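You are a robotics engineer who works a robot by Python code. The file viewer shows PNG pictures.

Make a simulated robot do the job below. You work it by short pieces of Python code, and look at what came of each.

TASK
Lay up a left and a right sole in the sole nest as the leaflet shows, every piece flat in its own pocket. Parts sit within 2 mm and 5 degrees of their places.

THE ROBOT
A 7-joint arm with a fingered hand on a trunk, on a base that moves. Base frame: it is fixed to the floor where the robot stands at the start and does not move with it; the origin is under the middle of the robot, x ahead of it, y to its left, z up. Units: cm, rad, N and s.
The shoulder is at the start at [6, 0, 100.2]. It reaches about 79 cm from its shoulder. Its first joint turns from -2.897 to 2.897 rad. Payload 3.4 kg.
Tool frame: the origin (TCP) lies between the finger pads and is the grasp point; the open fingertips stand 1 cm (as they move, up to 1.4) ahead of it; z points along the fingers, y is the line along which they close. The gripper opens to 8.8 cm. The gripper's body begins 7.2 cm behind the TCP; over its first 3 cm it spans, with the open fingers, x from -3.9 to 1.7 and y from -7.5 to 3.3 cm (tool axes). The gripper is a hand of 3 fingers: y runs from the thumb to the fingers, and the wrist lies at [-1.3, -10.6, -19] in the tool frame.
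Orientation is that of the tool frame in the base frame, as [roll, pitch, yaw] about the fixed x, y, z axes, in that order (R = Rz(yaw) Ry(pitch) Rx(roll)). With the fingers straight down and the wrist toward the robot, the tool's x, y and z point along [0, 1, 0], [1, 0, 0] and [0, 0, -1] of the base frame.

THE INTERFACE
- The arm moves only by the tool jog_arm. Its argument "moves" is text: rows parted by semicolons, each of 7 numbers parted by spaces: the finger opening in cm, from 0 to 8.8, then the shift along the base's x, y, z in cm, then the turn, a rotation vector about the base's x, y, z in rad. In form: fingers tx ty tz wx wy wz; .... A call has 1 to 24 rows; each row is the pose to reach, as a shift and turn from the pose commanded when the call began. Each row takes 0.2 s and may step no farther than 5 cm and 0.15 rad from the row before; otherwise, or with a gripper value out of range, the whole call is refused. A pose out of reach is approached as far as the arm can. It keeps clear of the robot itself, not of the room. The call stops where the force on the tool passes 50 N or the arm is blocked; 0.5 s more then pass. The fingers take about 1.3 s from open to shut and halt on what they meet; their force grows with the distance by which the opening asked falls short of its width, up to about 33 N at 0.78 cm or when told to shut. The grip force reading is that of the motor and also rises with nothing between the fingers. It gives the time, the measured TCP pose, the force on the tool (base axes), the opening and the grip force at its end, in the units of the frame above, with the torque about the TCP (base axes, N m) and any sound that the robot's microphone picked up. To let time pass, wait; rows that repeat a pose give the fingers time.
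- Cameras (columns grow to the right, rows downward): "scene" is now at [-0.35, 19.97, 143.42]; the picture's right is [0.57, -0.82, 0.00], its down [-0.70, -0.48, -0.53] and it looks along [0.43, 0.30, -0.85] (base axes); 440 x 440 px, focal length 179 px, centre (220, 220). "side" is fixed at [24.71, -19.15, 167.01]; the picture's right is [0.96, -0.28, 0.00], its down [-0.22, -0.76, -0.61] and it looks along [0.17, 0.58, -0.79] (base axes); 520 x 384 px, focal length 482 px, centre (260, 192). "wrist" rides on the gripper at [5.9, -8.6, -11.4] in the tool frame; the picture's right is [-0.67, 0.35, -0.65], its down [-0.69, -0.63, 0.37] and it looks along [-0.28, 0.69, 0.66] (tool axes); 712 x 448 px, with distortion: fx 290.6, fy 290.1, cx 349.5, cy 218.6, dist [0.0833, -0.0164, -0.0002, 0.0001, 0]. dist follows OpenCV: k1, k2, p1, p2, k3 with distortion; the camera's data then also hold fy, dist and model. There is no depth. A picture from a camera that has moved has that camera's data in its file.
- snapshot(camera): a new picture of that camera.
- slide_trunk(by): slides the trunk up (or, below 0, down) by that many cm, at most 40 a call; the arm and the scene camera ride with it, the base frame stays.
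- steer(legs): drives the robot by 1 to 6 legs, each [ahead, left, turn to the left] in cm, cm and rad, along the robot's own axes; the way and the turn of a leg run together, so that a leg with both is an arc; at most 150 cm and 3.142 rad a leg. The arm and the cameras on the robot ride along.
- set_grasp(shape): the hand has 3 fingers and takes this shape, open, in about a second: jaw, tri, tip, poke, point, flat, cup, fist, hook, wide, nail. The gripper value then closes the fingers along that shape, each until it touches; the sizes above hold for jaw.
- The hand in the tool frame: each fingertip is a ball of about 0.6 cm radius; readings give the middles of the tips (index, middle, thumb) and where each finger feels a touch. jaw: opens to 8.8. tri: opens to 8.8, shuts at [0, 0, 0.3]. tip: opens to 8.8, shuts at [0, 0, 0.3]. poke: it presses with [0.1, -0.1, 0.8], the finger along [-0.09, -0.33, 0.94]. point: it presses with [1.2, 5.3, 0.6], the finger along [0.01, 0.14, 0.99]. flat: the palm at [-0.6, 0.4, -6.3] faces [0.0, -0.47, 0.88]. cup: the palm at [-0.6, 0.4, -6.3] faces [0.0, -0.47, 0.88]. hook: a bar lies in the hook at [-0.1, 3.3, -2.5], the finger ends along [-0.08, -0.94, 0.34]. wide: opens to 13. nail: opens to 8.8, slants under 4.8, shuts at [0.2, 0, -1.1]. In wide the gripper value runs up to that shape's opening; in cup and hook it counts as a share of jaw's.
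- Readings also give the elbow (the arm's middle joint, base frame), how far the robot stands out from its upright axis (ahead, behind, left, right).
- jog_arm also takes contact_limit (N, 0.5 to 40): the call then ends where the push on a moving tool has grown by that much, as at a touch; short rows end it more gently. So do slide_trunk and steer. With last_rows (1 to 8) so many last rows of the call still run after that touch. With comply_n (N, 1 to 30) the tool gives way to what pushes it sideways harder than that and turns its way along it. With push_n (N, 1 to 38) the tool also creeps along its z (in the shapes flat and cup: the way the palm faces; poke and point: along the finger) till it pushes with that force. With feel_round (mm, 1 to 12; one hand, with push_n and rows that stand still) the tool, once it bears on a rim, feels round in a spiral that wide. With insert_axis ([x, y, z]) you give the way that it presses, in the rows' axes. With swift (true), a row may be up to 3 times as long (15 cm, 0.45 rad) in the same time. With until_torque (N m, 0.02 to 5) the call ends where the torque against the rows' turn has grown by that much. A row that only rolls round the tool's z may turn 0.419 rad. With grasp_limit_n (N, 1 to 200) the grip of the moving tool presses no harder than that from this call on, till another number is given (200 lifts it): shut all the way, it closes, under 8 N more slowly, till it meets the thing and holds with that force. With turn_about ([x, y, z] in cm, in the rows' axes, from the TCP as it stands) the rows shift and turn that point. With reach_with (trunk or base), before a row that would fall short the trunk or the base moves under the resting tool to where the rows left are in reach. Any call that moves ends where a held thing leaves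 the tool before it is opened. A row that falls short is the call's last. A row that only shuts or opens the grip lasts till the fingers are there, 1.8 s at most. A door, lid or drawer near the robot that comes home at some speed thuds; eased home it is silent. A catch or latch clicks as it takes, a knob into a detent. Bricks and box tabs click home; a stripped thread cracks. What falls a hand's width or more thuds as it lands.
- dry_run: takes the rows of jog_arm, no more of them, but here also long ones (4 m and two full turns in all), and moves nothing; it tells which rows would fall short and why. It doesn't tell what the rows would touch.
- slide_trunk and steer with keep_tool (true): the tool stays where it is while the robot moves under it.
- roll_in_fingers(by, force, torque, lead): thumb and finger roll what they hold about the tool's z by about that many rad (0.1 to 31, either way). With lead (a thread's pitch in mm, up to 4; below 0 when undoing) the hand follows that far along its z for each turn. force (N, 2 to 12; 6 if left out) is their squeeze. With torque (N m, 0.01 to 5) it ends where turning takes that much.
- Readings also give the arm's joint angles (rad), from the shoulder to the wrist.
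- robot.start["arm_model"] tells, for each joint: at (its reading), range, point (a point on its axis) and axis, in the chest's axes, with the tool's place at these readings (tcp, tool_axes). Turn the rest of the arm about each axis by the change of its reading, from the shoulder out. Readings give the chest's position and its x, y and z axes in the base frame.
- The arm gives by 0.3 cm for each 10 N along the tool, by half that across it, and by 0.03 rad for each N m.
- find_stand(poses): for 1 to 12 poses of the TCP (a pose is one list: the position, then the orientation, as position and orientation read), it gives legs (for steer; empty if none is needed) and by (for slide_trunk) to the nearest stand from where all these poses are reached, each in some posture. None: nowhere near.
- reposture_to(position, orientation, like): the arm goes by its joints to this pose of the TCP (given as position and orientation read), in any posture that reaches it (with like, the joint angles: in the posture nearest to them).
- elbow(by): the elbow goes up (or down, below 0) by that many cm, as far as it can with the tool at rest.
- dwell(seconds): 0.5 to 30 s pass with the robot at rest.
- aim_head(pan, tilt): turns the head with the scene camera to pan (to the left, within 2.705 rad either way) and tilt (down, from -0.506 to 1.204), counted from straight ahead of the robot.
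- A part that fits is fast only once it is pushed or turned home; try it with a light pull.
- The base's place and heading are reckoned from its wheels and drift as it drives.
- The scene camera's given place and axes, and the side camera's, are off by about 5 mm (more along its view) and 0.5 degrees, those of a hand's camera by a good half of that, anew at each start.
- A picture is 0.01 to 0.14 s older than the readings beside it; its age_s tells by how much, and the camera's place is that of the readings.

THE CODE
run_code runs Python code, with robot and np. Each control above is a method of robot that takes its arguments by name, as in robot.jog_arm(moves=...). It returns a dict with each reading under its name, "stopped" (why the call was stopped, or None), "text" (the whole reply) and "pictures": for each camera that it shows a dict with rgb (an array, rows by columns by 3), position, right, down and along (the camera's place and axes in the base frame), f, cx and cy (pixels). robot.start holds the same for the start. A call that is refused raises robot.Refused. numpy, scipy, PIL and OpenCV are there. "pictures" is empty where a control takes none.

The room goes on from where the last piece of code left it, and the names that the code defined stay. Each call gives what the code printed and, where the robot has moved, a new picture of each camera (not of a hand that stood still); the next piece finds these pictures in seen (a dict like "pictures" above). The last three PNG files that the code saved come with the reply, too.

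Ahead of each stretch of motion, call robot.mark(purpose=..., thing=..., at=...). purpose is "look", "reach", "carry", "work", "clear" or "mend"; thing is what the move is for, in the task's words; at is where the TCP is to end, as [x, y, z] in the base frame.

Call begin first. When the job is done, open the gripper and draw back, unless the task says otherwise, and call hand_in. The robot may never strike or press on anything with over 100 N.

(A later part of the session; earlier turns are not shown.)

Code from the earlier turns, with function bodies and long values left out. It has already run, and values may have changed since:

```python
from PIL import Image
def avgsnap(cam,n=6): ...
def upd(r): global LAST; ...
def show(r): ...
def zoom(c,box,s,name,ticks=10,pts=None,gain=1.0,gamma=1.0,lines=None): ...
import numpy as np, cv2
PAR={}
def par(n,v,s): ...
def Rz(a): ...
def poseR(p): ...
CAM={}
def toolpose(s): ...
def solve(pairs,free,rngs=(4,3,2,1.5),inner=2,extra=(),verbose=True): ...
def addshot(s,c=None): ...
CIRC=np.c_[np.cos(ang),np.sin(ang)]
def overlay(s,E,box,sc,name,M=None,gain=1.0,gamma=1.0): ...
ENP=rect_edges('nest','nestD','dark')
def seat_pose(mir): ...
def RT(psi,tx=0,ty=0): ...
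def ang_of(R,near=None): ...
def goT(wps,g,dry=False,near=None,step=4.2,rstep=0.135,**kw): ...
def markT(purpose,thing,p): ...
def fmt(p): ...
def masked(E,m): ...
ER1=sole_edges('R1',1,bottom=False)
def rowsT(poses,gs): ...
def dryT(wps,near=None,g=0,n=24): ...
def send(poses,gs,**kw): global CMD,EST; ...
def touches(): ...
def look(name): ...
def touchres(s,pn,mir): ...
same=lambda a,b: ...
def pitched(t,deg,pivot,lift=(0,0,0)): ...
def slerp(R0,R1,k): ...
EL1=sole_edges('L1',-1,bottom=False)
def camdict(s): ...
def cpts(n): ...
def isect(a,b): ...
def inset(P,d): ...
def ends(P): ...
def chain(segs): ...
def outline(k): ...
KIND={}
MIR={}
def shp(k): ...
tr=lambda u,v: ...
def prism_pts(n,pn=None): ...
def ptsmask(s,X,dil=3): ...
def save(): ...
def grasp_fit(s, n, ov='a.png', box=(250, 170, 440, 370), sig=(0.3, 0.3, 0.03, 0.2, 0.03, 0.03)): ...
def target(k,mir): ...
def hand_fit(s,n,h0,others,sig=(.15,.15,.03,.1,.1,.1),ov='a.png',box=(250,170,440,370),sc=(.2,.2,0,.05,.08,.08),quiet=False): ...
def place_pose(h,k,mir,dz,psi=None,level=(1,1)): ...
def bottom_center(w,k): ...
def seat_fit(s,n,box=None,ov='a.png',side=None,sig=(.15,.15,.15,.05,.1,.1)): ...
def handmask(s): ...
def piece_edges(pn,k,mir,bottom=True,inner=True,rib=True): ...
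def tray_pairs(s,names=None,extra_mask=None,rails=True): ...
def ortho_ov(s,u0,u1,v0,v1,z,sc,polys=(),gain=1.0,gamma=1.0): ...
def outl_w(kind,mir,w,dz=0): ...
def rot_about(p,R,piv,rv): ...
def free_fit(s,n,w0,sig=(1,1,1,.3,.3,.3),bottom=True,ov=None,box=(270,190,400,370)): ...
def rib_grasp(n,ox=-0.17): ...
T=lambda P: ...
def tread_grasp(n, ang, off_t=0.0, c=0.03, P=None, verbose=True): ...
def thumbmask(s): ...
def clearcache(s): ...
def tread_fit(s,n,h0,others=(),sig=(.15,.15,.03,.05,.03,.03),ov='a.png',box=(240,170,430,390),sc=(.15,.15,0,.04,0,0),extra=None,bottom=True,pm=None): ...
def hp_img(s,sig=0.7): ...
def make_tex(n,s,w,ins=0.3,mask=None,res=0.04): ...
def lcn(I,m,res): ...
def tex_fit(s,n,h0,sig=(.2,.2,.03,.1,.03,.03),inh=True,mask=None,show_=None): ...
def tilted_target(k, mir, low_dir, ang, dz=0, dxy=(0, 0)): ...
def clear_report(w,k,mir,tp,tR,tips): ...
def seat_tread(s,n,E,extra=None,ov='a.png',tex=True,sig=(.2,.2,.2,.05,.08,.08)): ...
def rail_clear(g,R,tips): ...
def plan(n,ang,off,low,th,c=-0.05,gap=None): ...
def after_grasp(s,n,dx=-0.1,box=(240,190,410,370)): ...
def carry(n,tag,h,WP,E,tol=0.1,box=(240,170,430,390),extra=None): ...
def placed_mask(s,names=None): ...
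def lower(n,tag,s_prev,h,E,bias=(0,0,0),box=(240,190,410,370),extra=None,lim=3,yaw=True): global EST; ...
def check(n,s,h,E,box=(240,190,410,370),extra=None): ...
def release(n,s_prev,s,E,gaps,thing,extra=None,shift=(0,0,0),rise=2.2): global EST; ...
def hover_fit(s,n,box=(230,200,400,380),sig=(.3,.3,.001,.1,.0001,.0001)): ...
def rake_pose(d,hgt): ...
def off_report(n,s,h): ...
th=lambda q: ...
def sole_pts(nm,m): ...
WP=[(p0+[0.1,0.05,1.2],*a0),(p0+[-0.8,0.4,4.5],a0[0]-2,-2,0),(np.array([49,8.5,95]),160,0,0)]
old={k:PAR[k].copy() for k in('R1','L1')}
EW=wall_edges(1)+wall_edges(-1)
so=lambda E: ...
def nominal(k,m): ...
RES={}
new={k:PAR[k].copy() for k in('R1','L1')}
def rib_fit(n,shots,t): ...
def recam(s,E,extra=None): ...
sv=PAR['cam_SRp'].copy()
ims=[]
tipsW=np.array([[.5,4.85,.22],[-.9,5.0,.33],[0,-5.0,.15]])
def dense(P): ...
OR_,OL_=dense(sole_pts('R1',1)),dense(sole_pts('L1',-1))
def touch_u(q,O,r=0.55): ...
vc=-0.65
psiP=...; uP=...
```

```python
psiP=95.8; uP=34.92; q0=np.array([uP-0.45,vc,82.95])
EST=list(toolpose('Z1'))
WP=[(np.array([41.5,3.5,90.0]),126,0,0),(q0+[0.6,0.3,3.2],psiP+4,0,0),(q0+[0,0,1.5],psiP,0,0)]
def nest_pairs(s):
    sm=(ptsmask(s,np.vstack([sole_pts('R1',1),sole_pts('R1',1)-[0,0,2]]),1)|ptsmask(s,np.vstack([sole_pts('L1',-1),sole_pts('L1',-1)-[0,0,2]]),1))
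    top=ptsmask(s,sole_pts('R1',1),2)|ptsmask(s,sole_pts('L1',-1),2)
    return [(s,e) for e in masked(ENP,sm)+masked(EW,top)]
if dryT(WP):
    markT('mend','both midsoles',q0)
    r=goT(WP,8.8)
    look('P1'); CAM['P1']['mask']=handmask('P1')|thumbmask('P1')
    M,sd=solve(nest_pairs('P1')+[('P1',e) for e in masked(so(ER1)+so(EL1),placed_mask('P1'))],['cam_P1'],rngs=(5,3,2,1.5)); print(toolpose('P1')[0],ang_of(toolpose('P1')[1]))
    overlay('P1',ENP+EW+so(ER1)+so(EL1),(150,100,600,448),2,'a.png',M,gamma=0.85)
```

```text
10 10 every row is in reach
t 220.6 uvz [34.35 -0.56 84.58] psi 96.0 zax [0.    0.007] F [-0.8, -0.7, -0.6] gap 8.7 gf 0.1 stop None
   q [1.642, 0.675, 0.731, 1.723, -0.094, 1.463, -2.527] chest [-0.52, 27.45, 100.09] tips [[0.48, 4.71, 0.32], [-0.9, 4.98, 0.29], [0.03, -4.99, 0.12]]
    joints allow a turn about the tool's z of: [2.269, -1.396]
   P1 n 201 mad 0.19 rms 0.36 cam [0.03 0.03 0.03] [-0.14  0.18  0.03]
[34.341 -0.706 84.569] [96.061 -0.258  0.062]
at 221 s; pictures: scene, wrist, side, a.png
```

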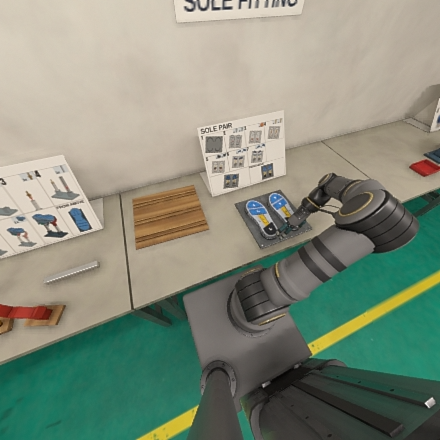

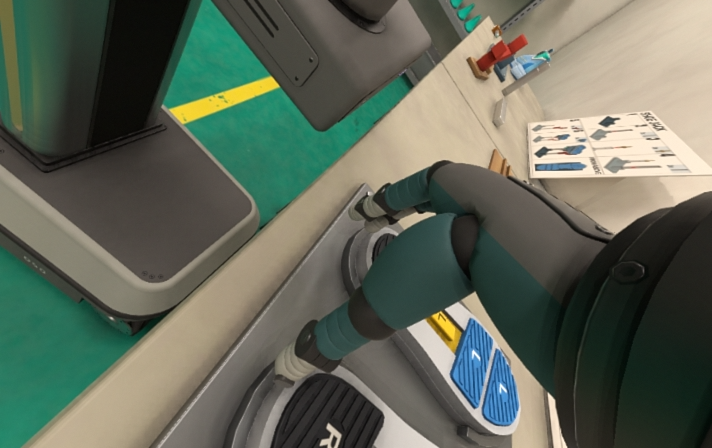

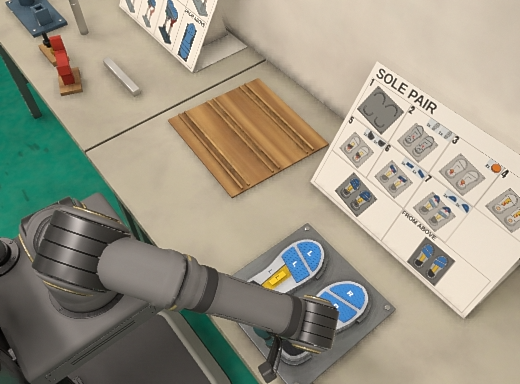

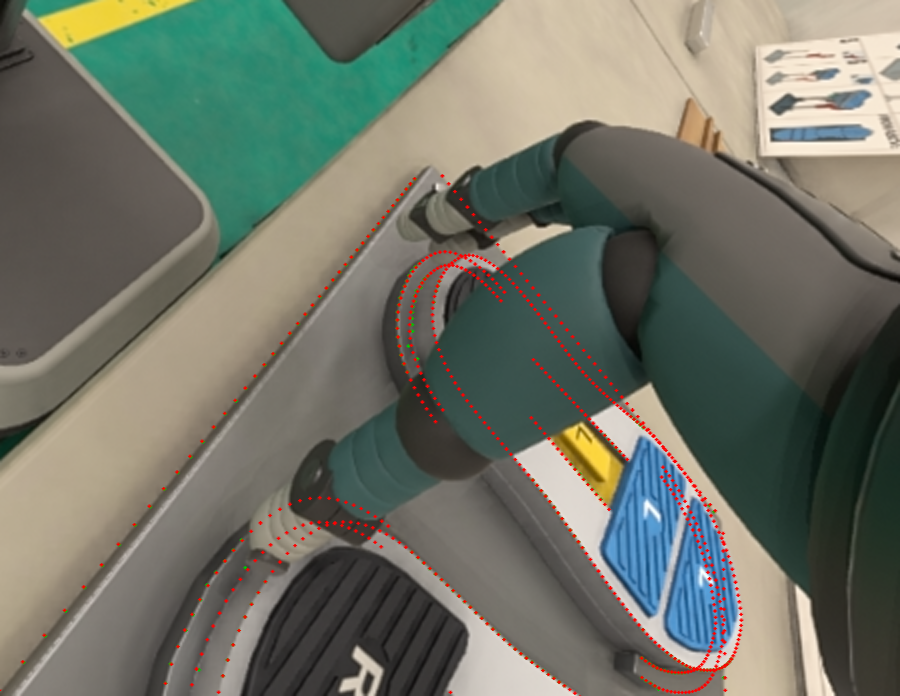

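```python
EST=list(toolpose('P1')); R0=EST[1].copy()
markT('mend','both midsoles',[uP+0.11,vc,82.95])
r=send([(q0+[0,0,0.5],R0),(q0+[0.05,0,0],R0),(np.array([uP-0.12,vc,82.95]),R0),(np.array([uP+0.11,vc,82.95]),R0)],8.8,contact_limit=3.5); show(r)
look('P2'); CAM['P2']['mask']=handmask('P2')|thumbmask('P2')
c=avgsnap('side',12); addshot('P2s',c); PAR['cam_P2s'][:]=PAR['cam_Z2']
prev={k:PAR[k].copy() for k in('R1','L1')}
def soles_fit(ws,side=None,sidemask=None):
    pairs=[]
    for s in ws: pairs+=nest_pairs(s)+[(s,e) for e in masked(so(ER1)+so(EL1),placed_mask(s))]
    if side: pairs+=[(side,e) for e in masked([e for e in ER1+EL1 if e.name.endswith(':out')],sidemask)]
    for k in('R1','L1'): par(k,PAR[k].copy(),[.2,.1,.005,.01,.001,.001])
    M,sd=solve(pairs,['cam_'+s for s in ws]+['R1','L1'],rngs=(4,3,2,1.5))
    for k,m in(('R1',1),('L1',-1)): print(k,'moved',fmt(PAR[k]-prev[k]),'off seat',(PAR[k]-seat_pose(m))[:2].round(2),np.degrees((PAR[k]-seat_pose(m))[3]).round(2),sd[k][:2].round(3))
    return M
sm=np.zeros((384,520),np.uint8); cv2.fillPoly(sm,[np.array([(150,235),(250,275),(335,292),(345,345),(300,384),(150,384)],np.int32)],1)
M=soles_fit(['P2'],'P2s',sm>0); print(toolpose('P2')[0])
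overlay('P2s',[e for e in ER1+EL1 if e.name.endswith(':out')],(225,225,385,384),6,'a.png',M)
```

```text
t 222.1 uvz [35.03 -0.49 82.97] psi 95.9 zax [0.    0.008] F [-1.4, -1.1, -0.2] gap 8.7 gf 0.1 stop None
   q [1.613, 0.719, 0.717, 1.712, -0.11, 1.429, -2.513] chest [-0.52, 27.45, 100.09] tips [[0.48, 4.71, 0.32], [-0.9, 4.98, 0.29], [0.13, -4.96, 0.15]]
    touch: [-, [-1.43, 5.12, 0.27], [-0.53, -5.11, 0.09]]
    joints allow a turn about the tool's z of: [2.269, -1.396]
   P2 n 194 mad 0.16 rms 0.26 cam [-0.01 -0.01  0.03] [-0.05  0.19  0.05]
   P2s n 192 mad 0.10 rms 0.10 cam [ 0.22 -0.01 -0.71] [0.14 0.42 0.25]
R1 moved (0.12 0.00 0.00 | yaw 0.01 tilt 0.00 0.00) off seat [0.05 0.02] 0.4 [0.008 0.008]
L1 moved (0.08 0.02 0.00 | yaw -0.29 tilt 0.01 0.00) off seat [-0.    0.07] 0.07 [0.019 0.009]
[35.037 -0.585 83.034]
at 222 s; pictures: scene, wrist, side, a.png
```

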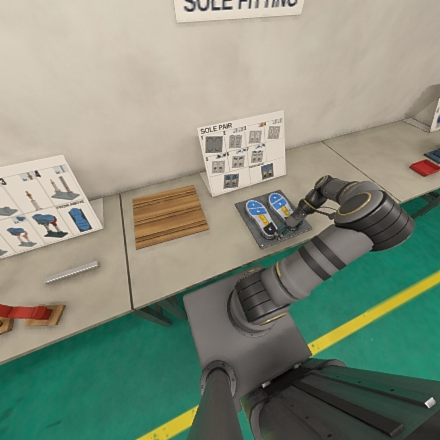

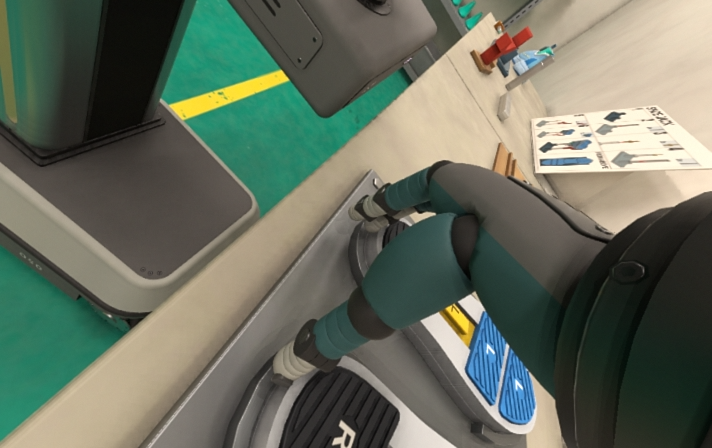

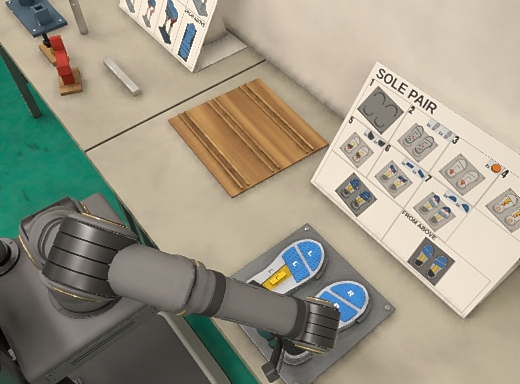

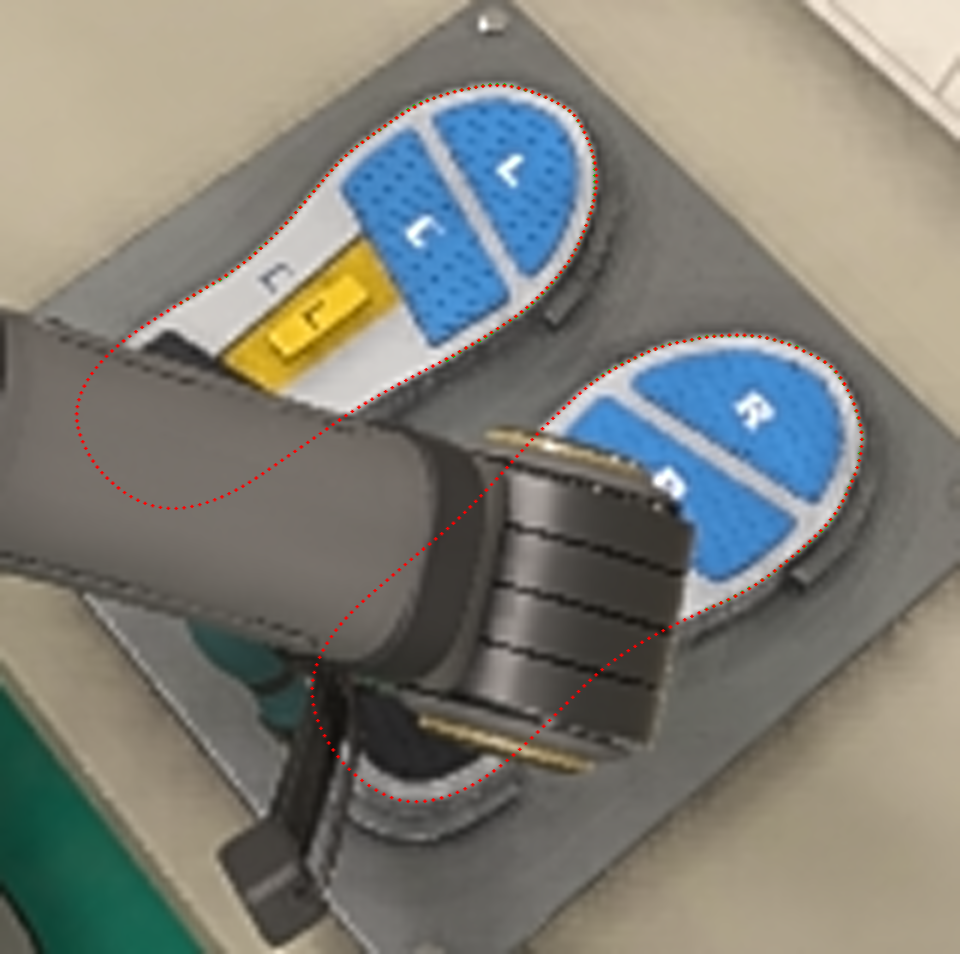

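```python
EST=list(toolpose('P2')); p0,R0=EST[0].copy(),EST[1].copy(); a0=ang_of(R0)
WP=[(p0+[-0.4,0,0.15],*a0),(p0+[-0.5,0,2.2],*a0),(p0+[1.5,4,7],a0[0],0,0),(np.array([43,22,95]),100,0,0)]
if dryT(WP):
    markT('clear','both midsoles',WP[-1][0])
    r=goT(WP,8.8)
    r=upd(robot.dwell(seconds=1.0)) if False else r
    c=avgsnap('side',12); addshot('Z3',c); PAR['cam_Z3'][:]=PAR['cam_Z2']
    Image.fromarray(zoom(c,(205,215,405,384),6,None,ticks=0,gamma=0.9)).save('a.png')
```

```text
9 9 every row is in reach
t 224.9 uvz [43.16 22.31 94.82] psi 99.9 zax [-0.002  0.   ] F [0.2, 0.6, 0.1] gap 8.7 gf 0.2 stop None
   q [1.478, 0.105, 1.079, 2.03, 0.452, 1.442, -2.264] chest [-0.52, 27.51, 100.09] tips [[0.48, 4.71, 0.32], [-0.9, 4.98, 0.29], [0.07, -5.01, 0.11]]
    joints allow a turn about the tool's z of: [1.396, -1.92]
at 225 s; pictures: scene, wrist, side, a.png
```

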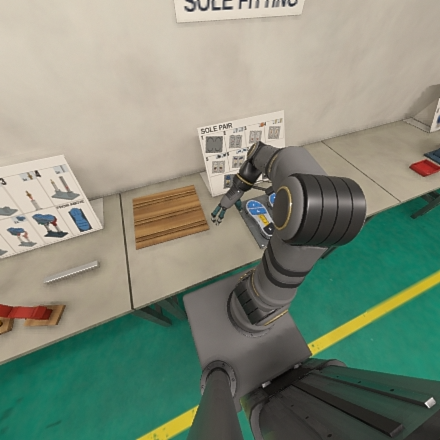

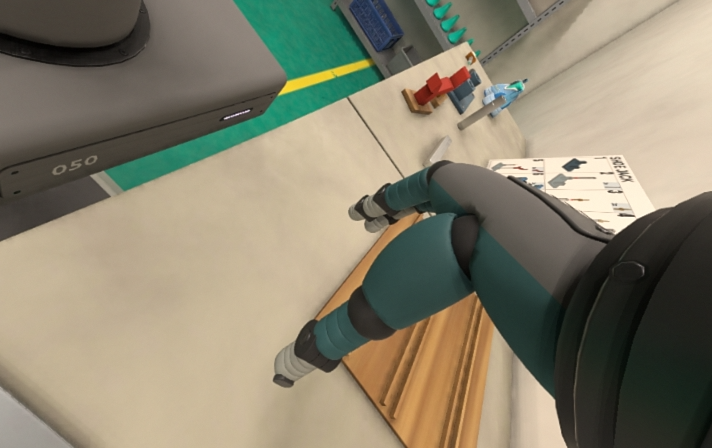

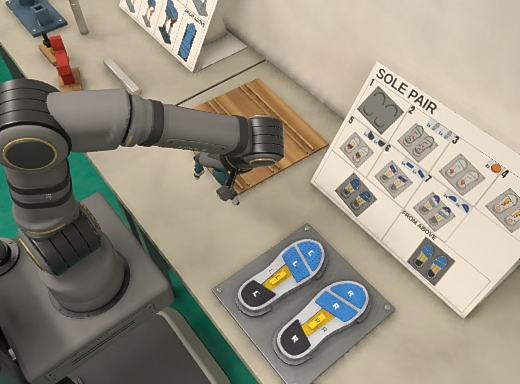

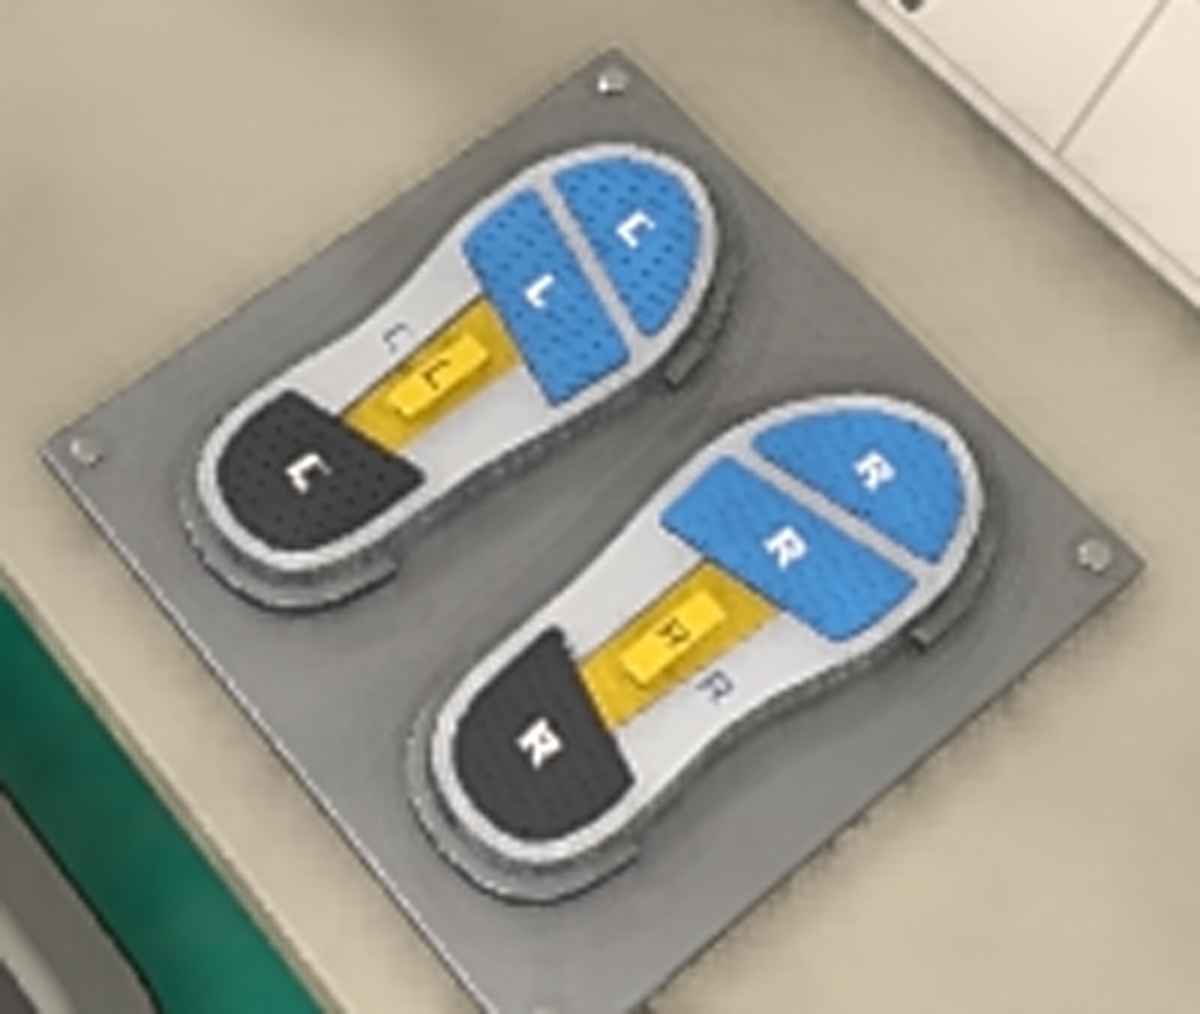

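```python
for k in('R1','L1'): par(k,PAR[k].copy(),[.2,.1,.002,.01,.0005,.0005])
M,sd=solve([('Z3',e) for e in ER1+EL1 if e.name.endswith(':out')],['R1','L1'],rngs=(3,2,1.5),verbose=False)
for k,m in(('R1',1),('L1',-1)): print(k,'off seat',(PAR[k]-seat_pose(m))[:2].round(2),np.degrees((PAR[k]-seat_pose(m))[3]).round(2))
for n in ['heelL','foreL','toeL','heelR','foreR','toeR']:
    k=KIND[n]; m=MIR[n]; out={}
    for s in('Z2','Z3'):
        pn=n+'_y'; par(pn,RES[n],[.2,.2,.0005,.03,.0001,.0001]); E=[e for e in piece_edges(pn,k,m,bottom=False) if ':top' in e.name]
        for e in E: e.vis='all'
        solve([(s,e) for e in E],[pn],rngs=(2.5,2,1.5),verbose=False); out[s]=PAR[pn].copy()
    w=RES[n]+out['Z3']-out['Z2']; t=target(k,m)
    print(n,'vs pocket',(w-t)[:2].round(2),'vs nest',(w-nominal(k,m))[:2].round(2),'yaw',np.degrees((w-nominal(k,m))[3]).round(1))
Image.fromarray(zoom(CAM['TLt'] if False else CAM['HLp'],(380,0,712,230),4,None,ticks=0)).save('b.png')
```

```text
R1 off seat [0.05 0.02] 0.44
L1 off seat [0.02 0.05] 0.26
heelL vs pocket [-0.02 -0.01] vs nest [0.01 0.01] yaw 0.5
foreL vs pocket [-0.04  0.02] vs nest [-0.02  0.09] yaw 0.8
toeL vs pocket [-0.11 -0.  ] vs nest [-0.09  0.09] yaw 0.2
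heelR vs pocket [-0.04  0.03] vs nest [0.01 0.  ] yaw 1.7
foreR vs pocket [-0.07 -0.07] vs nest [-0.02 -0.02] yaw -0.3
toeR vs pocket [-0.12 -0.02] vs nest [-0.07  0.06] yaw -0.2
at 225 s; pictures: b.png
```

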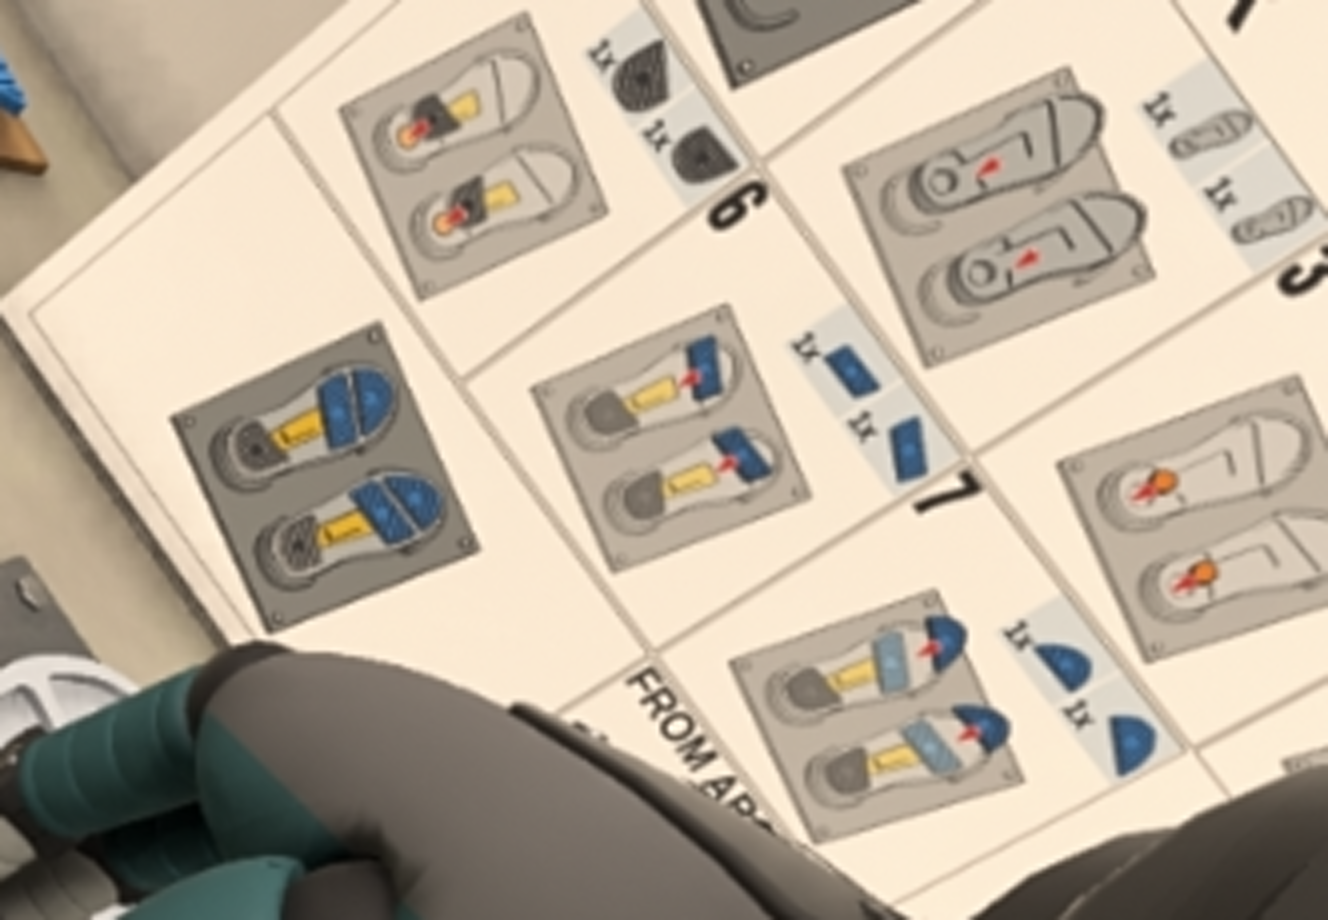

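Request:
hand_in()

```text
Handed in.
```

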